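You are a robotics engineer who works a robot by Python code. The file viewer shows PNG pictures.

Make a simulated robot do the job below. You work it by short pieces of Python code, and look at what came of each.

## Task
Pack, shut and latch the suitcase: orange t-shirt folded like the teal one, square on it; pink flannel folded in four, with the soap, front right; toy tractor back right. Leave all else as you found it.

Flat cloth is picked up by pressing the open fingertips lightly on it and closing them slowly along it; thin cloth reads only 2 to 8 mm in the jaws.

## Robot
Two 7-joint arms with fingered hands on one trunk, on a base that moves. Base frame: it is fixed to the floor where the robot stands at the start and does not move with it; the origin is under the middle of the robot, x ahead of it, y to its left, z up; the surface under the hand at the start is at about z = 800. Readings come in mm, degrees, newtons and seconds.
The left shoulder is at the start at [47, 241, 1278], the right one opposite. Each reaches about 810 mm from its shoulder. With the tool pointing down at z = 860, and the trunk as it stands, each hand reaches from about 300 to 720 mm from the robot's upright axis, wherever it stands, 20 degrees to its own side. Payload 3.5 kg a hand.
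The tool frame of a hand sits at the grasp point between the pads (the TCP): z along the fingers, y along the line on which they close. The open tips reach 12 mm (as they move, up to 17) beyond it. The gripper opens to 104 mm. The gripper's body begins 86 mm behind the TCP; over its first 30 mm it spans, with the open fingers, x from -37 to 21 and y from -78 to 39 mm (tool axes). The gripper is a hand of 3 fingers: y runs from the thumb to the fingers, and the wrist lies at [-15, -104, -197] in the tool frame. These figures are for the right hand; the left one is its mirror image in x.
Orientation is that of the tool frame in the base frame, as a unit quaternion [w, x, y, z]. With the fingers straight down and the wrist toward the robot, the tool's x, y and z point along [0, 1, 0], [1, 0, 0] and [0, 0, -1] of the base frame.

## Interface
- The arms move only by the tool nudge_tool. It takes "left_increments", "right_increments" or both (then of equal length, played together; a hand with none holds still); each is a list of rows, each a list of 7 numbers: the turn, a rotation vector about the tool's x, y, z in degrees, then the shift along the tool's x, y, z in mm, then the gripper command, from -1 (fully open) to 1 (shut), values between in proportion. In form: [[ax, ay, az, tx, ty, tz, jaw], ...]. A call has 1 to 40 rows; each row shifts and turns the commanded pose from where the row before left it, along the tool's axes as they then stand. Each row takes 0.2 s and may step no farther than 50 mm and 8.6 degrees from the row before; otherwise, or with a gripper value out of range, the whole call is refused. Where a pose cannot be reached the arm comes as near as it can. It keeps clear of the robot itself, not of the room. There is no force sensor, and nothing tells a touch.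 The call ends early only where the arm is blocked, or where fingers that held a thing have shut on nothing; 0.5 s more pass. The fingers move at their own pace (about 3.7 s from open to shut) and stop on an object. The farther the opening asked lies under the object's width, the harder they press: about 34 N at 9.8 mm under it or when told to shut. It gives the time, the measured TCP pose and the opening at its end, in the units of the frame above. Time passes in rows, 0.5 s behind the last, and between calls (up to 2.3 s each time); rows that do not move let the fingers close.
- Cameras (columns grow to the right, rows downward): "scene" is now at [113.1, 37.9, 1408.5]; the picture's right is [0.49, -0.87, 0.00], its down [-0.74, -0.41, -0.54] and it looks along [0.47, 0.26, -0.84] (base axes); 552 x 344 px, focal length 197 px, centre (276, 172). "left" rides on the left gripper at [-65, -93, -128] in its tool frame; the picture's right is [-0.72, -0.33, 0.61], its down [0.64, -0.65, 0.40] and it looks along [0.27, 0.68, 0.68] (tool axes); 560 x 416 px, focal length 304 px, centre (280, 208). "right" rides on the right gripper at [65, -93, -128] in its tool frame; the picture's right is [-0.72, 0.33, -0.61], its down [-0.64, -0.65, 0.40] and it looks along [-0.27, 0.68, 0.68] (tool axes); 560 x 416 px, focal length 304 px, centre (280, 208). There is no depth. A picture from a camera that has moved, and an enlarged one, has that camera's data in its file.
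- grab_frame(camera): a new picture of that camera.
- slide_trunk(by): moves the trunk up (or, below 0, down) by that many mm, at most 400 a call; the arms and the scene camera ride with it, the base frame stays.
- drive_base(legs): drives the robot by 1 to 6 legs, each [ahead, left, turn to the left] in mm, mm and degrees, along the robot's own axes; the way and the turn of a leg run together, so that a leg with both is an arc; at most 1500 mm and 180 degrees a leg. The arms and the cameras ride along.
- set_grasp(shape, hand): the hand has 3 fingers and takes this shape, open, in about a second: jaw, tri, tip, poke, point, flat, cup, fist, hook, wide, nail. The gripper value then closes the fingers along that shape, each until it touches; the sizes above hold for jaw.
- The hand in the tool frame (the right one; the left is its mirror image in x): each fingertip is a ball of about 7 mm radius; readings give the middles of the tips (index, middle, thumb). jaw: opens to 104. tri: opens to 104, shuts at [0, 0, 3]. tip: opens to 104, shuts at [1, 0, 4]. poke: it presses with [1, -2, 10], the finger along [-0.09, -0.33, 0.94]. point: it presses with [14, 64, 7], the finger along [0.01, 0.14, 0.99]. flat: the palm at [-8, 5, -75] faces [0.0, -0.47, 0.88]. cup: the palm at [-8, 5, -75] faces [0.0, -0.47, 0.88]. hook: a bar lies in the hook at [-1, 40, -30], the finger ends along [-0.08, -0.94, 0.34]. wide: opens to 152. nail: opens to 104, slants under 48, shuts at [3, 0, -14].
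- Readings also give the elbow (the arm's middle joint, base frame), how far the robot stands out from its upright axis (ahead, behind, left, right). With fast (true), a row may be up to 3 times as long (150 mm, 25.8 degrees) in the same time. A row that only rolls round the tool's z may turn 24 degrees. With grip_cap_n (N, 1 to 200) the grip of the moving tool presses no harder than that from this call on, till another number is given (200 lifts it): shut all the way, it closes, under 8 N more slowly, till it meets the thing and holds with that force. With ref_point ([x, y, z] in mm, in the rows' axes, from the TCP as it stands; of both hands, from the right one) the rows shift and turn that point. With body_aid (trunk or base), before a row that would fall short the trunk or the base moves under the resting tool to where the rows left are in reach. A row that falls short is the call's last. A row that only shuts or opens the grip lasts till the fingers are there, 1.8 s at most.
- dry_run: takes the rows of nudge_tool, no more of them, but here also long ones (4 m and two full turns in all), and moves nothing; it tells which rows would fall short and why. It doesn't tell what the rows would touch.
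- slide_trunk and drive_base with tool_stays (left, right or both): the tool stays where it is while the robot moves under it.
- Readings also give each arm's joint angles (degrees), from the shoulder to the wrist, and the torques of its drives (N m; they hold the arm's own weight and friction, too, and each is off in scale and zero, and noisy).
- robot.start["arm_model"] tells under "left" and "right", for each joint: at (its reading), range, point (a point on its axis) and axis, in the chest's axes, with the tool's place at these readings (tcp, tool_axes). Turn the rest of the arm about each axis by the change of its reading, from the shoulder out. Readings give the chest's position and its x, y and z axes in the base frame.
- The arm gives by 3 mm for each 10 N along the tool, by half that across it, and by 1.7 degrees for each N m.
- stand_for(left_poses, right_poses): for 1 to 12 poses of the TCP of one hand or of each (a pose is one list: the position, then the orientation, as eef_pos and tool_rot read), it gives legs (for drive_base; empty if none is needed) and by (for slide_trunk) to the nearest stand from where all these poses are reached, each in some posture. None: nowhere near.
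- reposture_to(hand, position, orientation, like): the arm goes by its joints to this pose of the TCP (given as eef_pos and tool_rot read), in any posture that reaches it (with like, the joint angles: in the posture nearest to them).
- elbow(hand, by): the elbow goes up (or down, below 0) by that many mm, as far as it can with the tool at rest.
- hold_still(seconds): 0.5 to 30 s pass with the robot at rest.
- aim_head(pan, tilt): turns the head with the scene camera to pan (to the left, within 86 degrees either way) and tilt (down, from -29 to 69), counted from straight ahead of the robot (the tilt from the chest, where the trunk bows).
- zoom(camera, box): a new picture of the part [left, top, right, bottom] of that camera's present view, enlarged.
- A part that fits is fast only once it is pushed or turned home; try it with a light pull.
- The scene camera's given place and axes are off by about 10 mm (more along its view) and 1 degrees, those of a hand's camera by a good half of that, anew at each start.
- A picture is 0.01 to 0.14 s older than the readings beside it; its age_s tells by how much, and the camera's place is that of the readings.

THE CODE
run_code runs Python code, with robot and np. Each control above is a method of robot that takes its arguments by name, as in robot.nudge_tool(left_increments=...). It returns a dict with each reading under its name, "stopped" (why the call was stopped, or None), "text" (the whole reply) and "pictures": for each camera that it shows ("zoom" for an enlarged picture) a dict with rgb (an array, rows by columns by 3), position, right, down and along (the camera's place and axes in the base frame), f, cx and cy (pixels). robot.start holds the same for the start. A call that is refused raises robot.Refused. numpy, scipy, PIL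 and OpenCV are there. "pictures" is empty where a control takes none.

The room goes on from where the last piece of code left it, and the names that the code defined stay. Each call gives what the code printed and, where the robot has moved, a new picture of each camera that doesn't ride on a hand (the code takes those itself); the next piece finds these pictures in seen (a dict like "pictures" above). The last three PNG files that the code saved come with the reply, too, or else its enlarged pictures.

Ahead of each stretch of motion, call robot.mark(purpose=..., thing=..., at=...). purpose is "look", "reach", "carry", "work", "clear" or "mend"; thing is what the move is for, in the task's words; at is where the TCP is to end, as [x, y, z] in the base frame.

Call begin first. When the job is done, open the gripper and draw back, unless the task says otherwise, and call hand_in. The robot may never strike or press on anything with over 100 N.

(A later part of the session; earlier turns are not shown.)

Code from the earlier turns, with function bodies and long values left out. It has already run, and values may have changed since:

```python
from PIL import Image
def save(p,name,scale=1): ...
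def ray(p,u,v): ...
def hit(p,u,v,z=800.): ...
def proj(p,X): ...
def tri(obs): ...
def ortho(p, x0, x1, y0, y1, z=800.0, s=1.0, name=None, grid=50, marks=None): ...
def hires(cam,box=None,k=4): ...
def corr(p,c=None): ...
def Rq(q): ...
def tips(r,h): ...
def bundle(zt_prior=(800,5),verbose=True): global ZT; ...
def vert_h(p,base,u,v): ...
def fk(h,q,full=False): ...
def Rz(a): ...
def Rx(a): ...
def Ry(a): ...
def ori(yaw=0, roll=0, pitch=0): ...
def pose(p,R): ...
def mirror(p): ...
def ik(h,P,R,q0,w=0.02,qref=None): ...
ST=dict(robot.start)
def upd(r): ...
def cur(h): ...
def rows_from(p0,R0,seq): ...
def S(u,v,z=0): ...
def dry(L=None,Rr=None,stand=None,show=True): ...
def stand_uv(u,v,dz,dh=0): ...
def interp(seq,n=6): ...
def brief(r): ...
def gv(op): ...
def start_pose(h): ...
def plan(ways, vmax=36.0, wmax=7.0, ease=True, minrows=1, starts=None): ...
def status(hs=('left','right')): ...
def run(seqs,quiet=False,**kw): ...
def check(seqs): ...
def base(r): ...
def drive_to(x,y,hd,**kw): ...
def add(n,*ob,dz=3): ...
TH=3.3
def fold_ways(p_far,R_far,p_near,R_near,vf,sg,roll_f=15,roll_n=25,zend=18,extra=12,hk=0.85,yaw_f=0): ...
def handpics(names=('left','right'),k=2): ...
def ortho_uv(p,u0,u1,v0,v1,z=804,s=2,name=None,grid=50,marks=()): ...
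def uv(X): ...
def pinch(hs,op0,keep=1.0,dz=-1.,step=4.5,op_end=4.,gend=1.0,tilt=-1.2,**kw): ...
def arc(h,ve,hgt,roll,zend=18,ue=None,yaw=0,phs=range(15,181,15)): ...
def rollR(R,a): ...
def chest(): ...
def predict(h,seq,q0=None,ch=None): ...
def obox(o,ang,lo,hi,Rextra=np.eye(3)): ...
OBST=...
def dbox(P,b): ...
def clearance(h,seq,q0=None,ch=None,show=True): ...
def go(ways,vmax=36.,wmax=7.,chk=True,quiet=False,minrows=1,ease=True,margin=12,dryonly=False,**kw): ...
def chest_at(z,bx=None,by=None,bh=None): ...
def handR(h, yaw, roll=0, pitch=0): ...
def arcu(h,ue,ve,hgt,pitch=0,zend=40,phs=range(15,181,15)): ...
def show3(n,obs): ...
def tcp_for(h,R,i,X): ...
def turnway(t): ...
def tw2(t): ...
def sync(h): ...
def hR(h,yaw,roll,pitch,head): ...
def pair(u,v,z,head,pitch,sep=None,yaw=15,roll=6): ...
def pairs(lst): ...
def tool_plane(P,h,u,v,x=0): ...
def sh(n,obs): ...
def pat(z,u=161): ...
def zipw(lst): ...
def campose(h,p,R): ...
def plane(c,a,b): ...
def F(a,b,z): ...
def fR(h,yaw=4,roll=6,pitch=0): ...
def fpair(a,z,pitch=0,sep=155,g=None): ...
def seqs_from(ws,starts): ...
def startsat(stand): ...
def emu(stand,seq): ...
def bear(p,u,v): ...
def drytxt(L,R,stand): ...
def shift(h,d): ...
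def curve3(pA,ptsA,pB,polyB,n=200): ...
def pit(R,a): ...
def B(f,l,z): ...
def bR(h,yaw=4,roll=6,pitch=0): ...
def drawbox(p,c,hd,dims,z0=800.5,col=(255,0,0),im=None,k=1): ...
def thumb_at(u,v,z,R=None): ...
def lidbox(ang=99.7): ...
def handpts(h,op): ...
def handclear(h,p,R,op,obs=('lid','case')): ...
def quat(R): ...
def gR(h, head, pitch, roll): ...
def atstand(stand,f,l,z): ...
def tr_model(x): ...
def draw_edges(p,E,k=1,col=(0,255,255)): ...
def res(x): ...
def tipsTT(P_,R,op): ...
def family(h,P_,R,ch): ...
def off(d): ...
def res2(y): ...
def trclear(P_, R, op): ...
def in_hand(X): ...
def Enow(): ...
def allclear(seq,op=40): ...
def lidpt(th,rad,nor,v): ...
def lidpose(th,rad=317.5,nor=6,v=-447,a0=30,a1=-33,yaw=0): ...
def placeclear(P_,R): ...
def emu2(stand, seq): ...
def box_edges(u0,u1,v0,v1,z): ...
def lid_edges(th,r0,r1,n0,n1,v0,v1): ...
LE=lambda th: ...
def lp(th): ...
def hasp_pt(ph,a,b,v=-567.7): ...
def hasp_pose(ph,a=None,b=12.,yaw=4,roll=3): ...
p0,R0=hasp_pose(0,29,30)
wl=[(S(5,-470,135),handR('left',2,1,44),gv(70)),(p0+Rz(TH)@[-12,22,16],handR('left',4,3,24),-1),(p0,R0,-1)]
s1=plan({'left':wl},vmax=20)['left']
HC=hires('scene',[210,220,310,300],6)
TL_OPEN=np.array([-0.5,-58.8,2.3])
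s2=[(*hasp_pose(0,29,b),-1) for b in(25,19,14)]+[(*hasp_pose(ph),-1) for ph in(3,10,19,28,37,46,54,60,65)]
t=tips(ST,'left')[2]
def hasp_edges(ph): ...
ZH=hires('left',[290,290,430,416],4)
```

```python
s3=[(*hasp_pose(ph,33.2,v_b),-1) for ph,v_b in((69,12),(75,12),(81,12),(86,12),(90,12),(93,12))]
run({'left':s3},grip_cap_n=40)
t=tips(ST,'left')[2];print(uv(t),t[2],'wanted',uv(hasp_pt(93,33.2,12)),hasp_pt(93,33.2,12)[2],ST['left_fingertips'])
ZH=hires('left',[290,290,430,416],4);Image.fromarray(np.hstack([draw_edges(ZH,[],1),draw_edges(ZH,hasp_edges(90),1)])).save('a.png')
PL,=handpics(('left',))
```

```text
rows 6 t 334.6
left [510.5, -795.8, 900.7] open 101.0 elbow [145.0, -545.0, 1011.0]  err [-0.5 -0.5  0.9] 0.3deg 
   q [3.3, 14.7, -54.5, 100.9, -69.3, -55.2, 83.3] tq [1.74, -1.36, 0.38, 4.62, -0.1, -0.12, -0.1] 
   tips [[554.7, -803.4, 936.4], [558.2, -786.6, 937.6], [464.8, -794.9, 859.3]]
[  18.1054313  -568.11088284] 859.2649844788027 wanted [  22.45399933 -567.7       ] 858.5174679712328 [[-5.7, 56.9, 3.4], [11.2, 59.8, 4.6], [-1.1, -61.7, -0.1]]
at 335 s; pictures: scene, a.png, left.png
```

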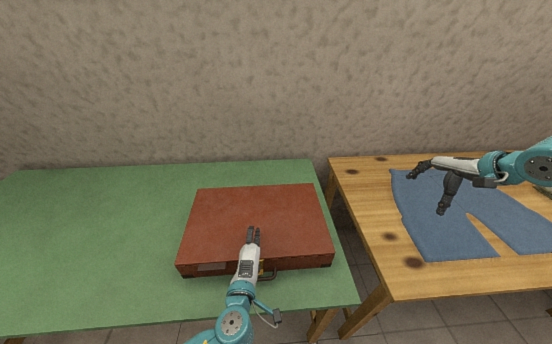

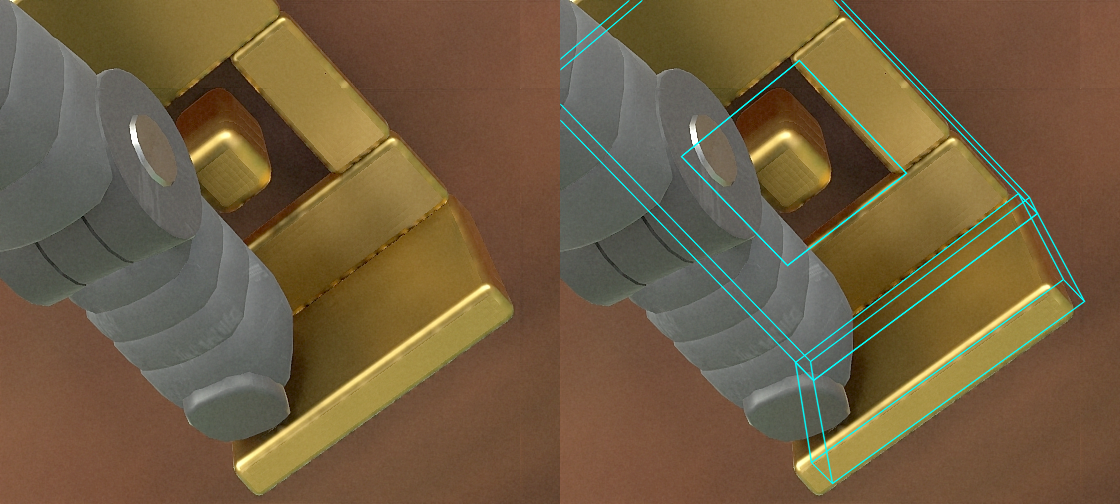

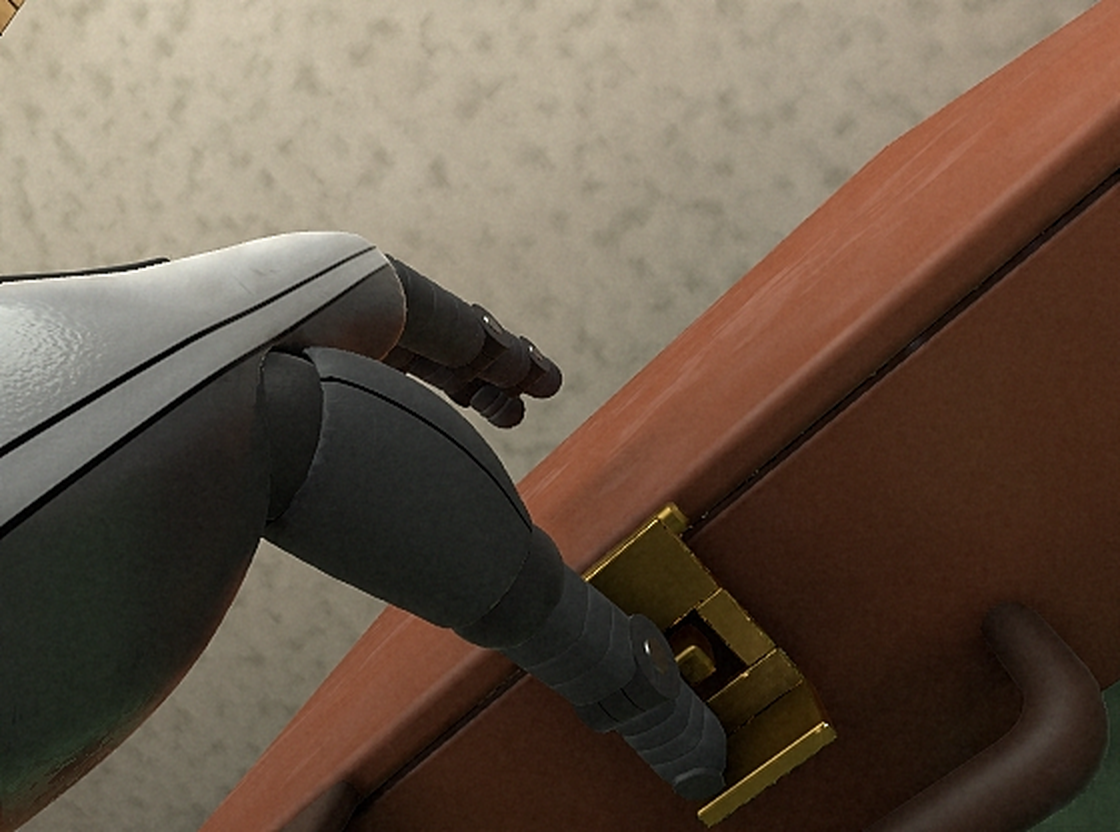

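```python
ZH0=ZH;p,R=start_pose('left');d=Rz(TH)@np.array([1.,0,0])
run({'left':[(p+d*1.2,R,-1),(p+d*2.4,R,-1),(p+d*3.2,R,-1)]},grip_cap_n=40)
t=tips(ST,'left')[2];print(uv(t),t[2],ST['left_fingertips'])
ZH=hires('left',[290,290,430,416],4)
Image.fromarray(np.hstack([draw_edges(ZH0,hasp_edges(90),1),draw_edges(ZH,hasp_edges(90),1)])).save('a.png')
```

```text
rows 3 t 335.7
left [513.4, -794.6, 899.5] open 101.0 elbow [147.0, -545.0, 1011.1]  err [-0.8  0.6 -0.3] 0.3deg 
   q [3.6, 14.6, -54.3, 100.4, -69.2, -54.9, 83.5] tq [4.45, -2.2, 1.38, 5.48, -0.67, -0.01, -0.05] 
   tips [[557.6, -802.2, 935.1], [561.1, -785.4, 936.4], [464.6, -792.9, 858.1]]
[  18.04670037 -566.06935999] 858.070442537715 [[-5.7, 56.9, 3.4], [11.2, 59.8, 4.6], [-0.4, -64.0, -2.1]]
at 336 s; pictures: scene, a.png
```

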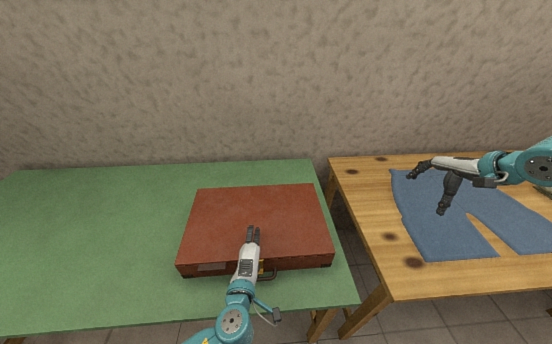

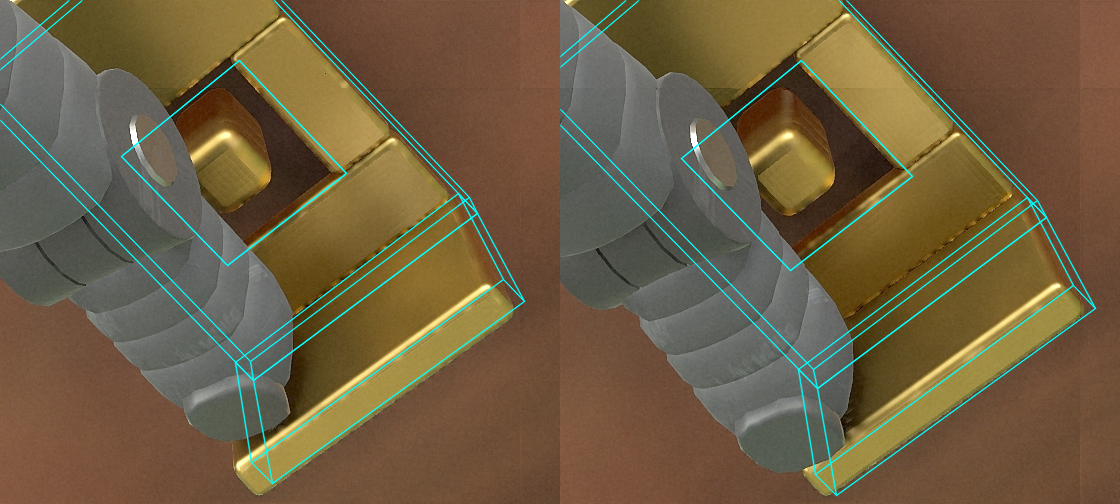

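```python
p,R=start_pose('left')
robot.mark(purpose='clear',thing='suitcase latch',at=list(map(float,p+Rz(TH)@[-55,50,25])))
go({'left':[(p+Rz(TH)@[-12,0,3],R,-1),(p+Rz(TH)@[-34,8,12],R,-1),(p+Rz(TH)@[-55,50,25],R,-1)]},vmax=14)
ZH=hires('left',[330,150,520,340],5);Image.fromarray(draw_edges(ZH,hasp_edges(90),1)).save('a.png');save(ZH,'c.png',1)
HC=hires('scene',[225,240,295,295],6);Image.fromarray(np.hstack([draw_edges(HC,[],1.5),draw_edges(HC,hasp_edges(90),1.5)])).save('b.png')
```

```text
dry: every row is in reach
left clear {'upper': (233, 'table', 0), 'fore': (131, 'table', 0), 'wrist': (76, 'lid', 0), 'cam': (102, 'table', 0)} end q [ -6.  25. -54. 116. -70. -58.  82.] elbow [ 101. -490. 1026.] ikerr 0.0
rows 8 t 337.7
left [455.8, -747.8, 924.7] open 97.0 elbow [102.0, -488.0, 1027.0]  err [-0.6  0.6 -0.1] 0.4deg 
   q [-5.7, 25.5, -54.4, 116.5, -70.4, -58.3, 82.3] tq [1.91, -0.49, 1.18, 6.07, -0.72, -0.04, -0.07] 
   tips [[499.9, -755.5, 960.5], [503.4, -738.7, 961.7], [412.2, -746.6, 883.6]]
at 340 s; pictures: scene, a.png, c.png, b.png
```

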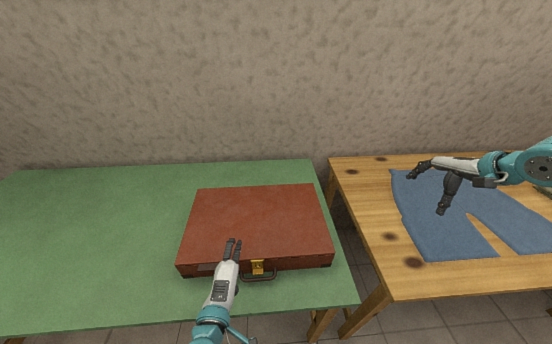

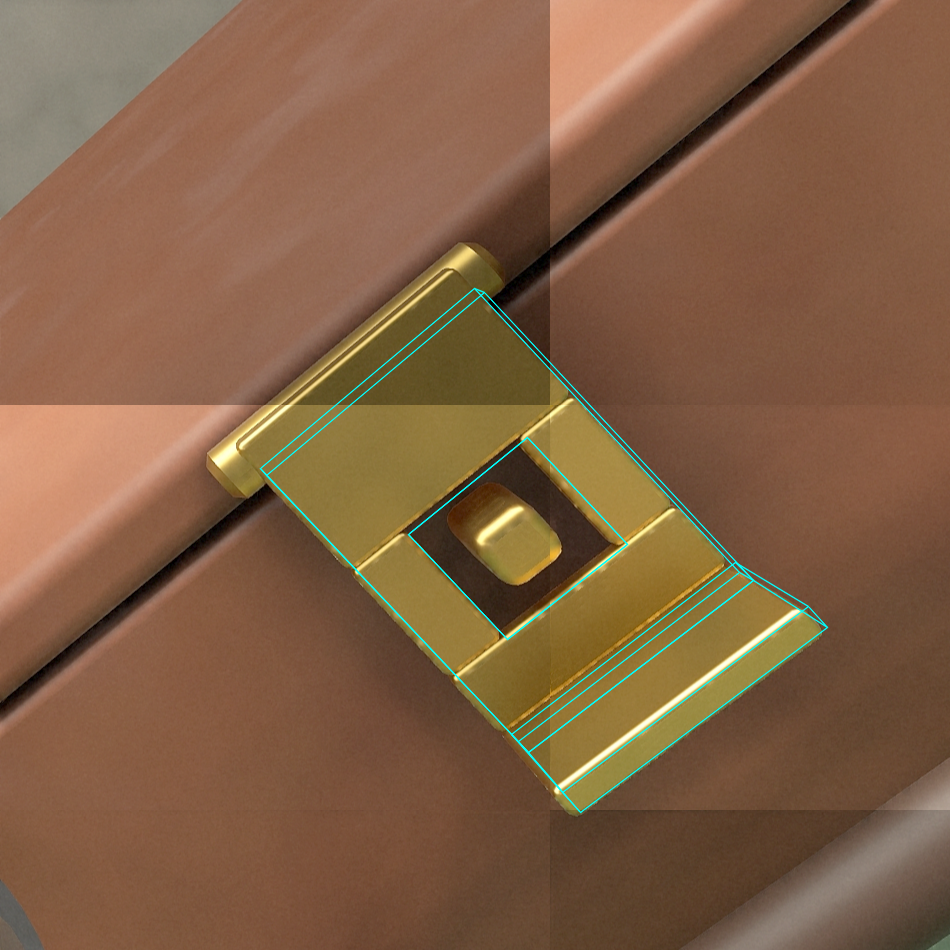

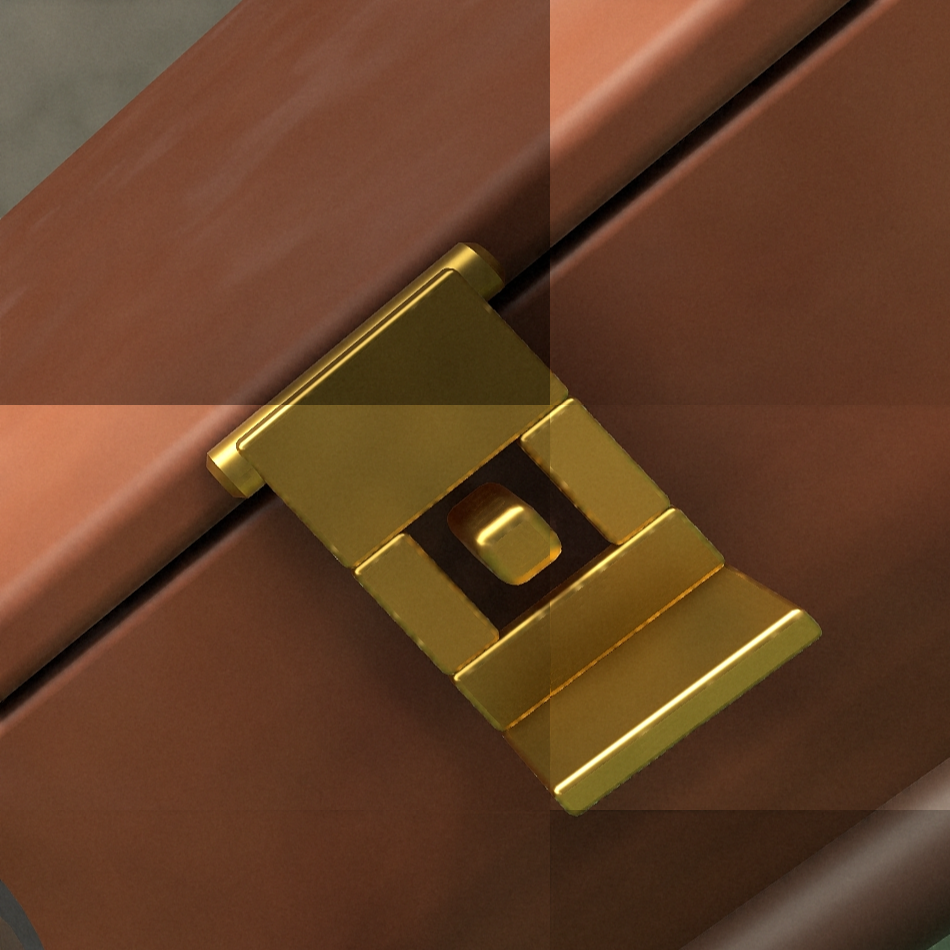

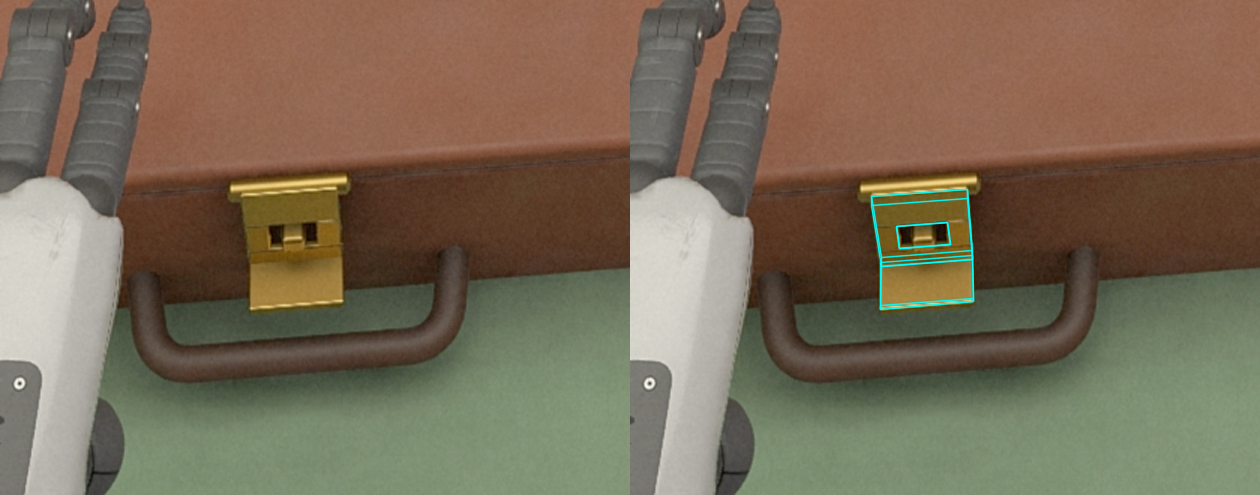

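```python
A1=sh('top L',[(ZH,238,447),(HC,242/1.5,196/1.5)]);A2=sh('top R',[(ZH,455,268),(HC,338/1.5,191/1.5)])
B1=sh('bot L',[(ZH,507,730),(HC,250/1.5,260/1.5)]);B2=sh('bot R',[(ZH,725,565),(HC,342/1.5,253/1.5)])
sh('lip L',[(ZH,556,793),(HC,250/1.5,305/1.5)]);sh('lip R',[(ZH,801,610),(HC,343/1.5,299/1.5)])
sh('stud top end',[(ZH,501,526),(HC,294/1.5,238/1.5)])
for a,b in((A1,B1),(A2,B2)): print(np.degrees(np.arctan2(uv(b)[0]-uv(a)[0],a[2]-b[2])))
```

```text
top L [ 475.6 -787.4  896.5] uv [  29.3 -561.2] [[2.7, -1.9], [-0.8, 0.0]]
top R [ 476.9 -818.6  896.2] uv [  28.9 -592.5] [[3.2, -1.9], [-0.8, -0.1]]
bot L [ 474.9 -787.2  850.4] uv [  28.6 -561. ] [[0.0, -0.0], [-0.0, 0.0]]
bot R [ 477.1 -818.2  849.8] uv [  29. -592.] [[4.3, -2.0], [-0.9, -0.2]]
lip L [ 460.1 -787.9  850.4] uv [  13.9 -560.8] [[2.7, -1.7], [-0.7, 0.0]]
lip R [ 461.6 -819.1  850.3] uv [  13.6 -592.1] [[3.8, -1.6], [-0.7, -0.2]]
stud top end [ 473.  -803.   871.2] uv [  25.8 -576.7] [[3.7, -2.2], [-0.9, -0.1]]
-0.8608418948263185
0.2225153363849487
at 340 s; pictures: none, as the robot has not moved
```

```python
pe=S(-5,-345,235)
robot.mark(purpose='clear',thing='suitcase',at=list(map(float,pe)))
go({'left':[(S(0,-455,180),handR('left',5,4,34),-1),(pe,handR('left',6,5,24),-1)]},vmax=30)
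status();print(handclear('left',*cur('left'),104))
HE=hires('scene',[120,130,480,330],3);save(HE,'a.png',1)
for n,q in(('case FL bottom',None),): pass
Image.fromarray(draw_edges(HE,lid_edges(0,4.5,312.5,-1.5,9,-337,-814.5),1)).save('b.png')
```

```text
dry: left hand would fall short: row 5, 6, 7, 8, 9 (row 5: joint 4 at its end ; short by 4.0 mm and 0.0 degrees; the last pose is in reach with the trunk moved by 50.0 mm
left clear {'upper': (275, 'table', 0), 'fore': (185, 'table', 0), 'wrist': (137, 'lid', 0), 'cam': (150, 'table', 0)} end q [  6.  86. -50. 142. -25. -50. 103.] elbow [ 155. -299. 1266.] ikerr 42.3
NOT RUN
left [455.8, -747.8, 924.7] open 97.0 elbow [102.0, -488.0, 1027.0]  err [-0.6  0.6 -0.1] 0.4deg 
   q [-5.7, 25.5, -54.4, 116.5, -70.4, -58.3, 82.3] tq [1.91, -0.49, 1.18, 6.07, -0.72, -0.04, -0.07] 
   tips [[499.9, -755.5, 960.5], [503.4, -738.7, 961.7], [412.2, -746.6, 883.6]]
right [551.2, -1241.6, 1104.7] open 98.5 elbow [175.0, -1373.0, 1265.0]  
   q [43.3, 78.7, -36.5, 109.1, 72.9, -57.3, 24.5] tq [11.34, 5.26, 7.68, 0.15, -0.2, 0.4, -0.05] 
   tips [[608.6, -1231.0, 1105.3], [610.6, -1247.8, 1103.7], [492.9, -1245.6, 1099.2]]
{'lid': 57.9, 'case': 58.9}
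at 341 s; pictures: scene, a.png, b.png
```

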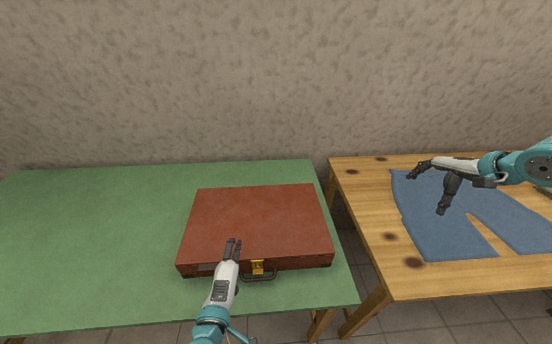

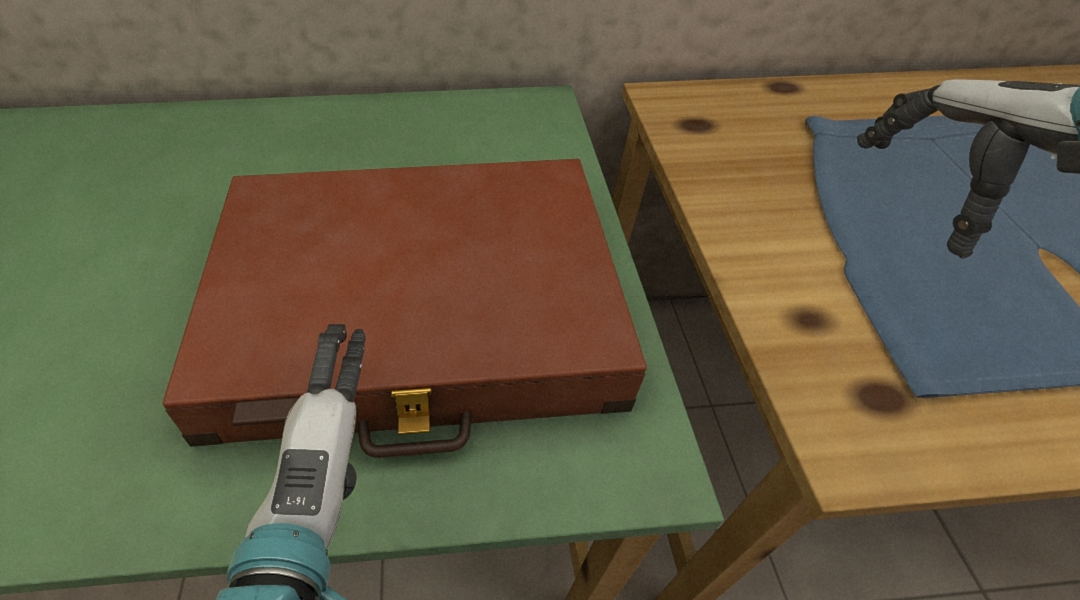

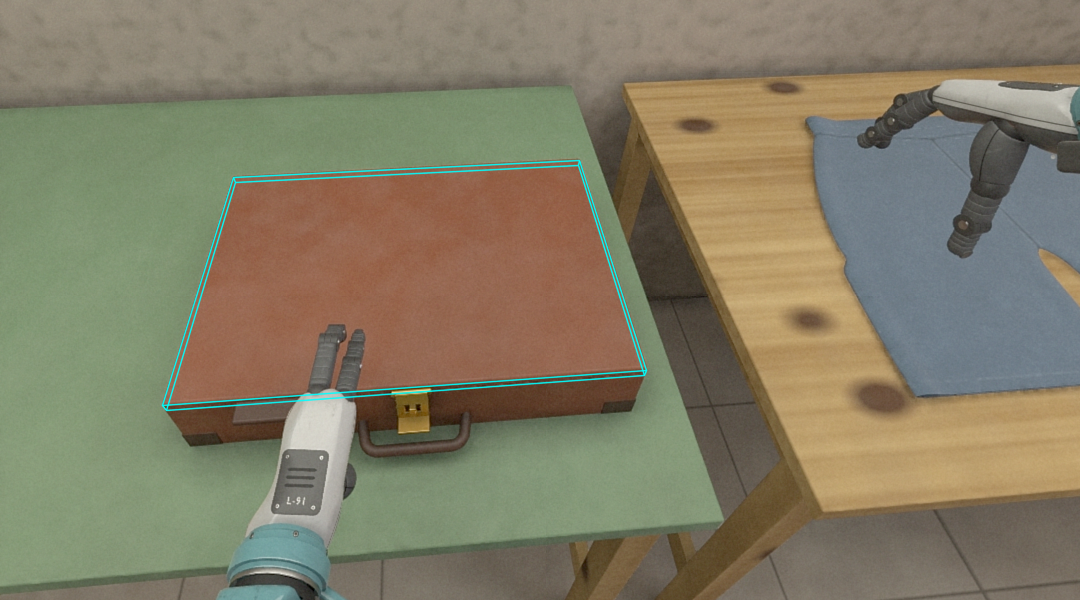

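```python
pe=S(85,-490,262)
robot.mark(purpose='clear',thing='suitcase',at=list(map(float,pe)))
go({'left':[(S(35,-505,195),handR('left',5,4,33),-1),(pe,handR('left',6,5,22),-1)]},vmax=30)
status();print(handclear('left',*cur('left'),104))
HE=hires('scene',[150,150,400,310],4);save(HE,'a.png',1)
```

```text
dry: every row is in reach
left clear {'upper': (213, 'table', 6), 'fore': (187, 'table', 0), 'wrist': (135, 'lid', 0), 'cam': (153, 'table', 0)} end q [ 22.  27. -38. 137.  -5. -87.  45.] elbow [ 238. -478. 1053.] ikerr 0.0
rows 7 t 343.6
left [525.5, -713.0, 1062.2] open 97.0 elbow [234.0, -483.0, 1049.0]  err [-1.6  0.1  0.2] 0.1deg 
   q [20.4, 26.1, -36.5, 137.5, -5.1, -87.5, 43.7] tq [7.07, 0.85, 3.29, 4.11, -0.39, 0.48, -0.08] 
   tips [[579.1, -721.9, 1080.5], [583.4, -705.3, 1079.8], [470.3, -710.7, 1039.0]]
left [525.5, -713.0, 1062.2] open 97.0 elbow [234.0, -483.0, 1049.0]  err [-1.6  0.1  0.2] 0.1deg 
   q [20.4, 26.1, -36.5, 137.5, -5.1, -87.5, 43.7] tq [7.07, 0.85, 3.29, 4.11, -0.39, 0.48, -0.08] 
   tips [[579.1, -721.9, 1080.5], [583.4, -705.3, 1079.8], [470.3, -710.7, 1039.0]]
right [551.2, -1241.7, 1104.6] open 98.5 elbow [175.0, -1373.0, 1265.0]  
   q [43.3, 78.7, -36.5, 109.1, 72.9, -57.3, 24.5] tq [11.26, 5.5, 8.17, -0.18, -0.12, 0.44, 0.01] 
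   tips [[608.6, -1231.1, 1105.2], [610.6, -1247.9, 1103.6], [492.9, -1245.7, 1099.1]]
{'lid': 134.2, 'case': 145.2}
at 344 s; pictures: scene, a.png
```

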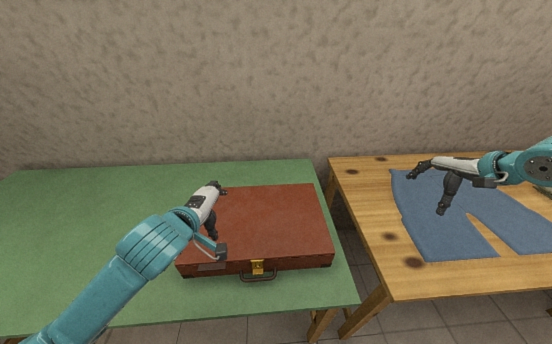

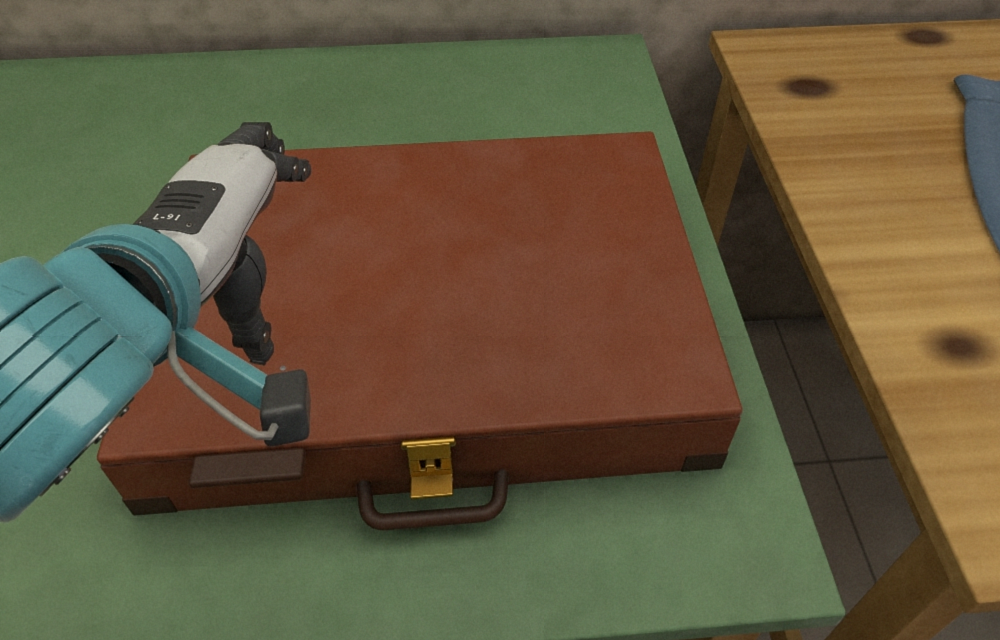

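Request:
hand_in()

```text
Handed in.
```

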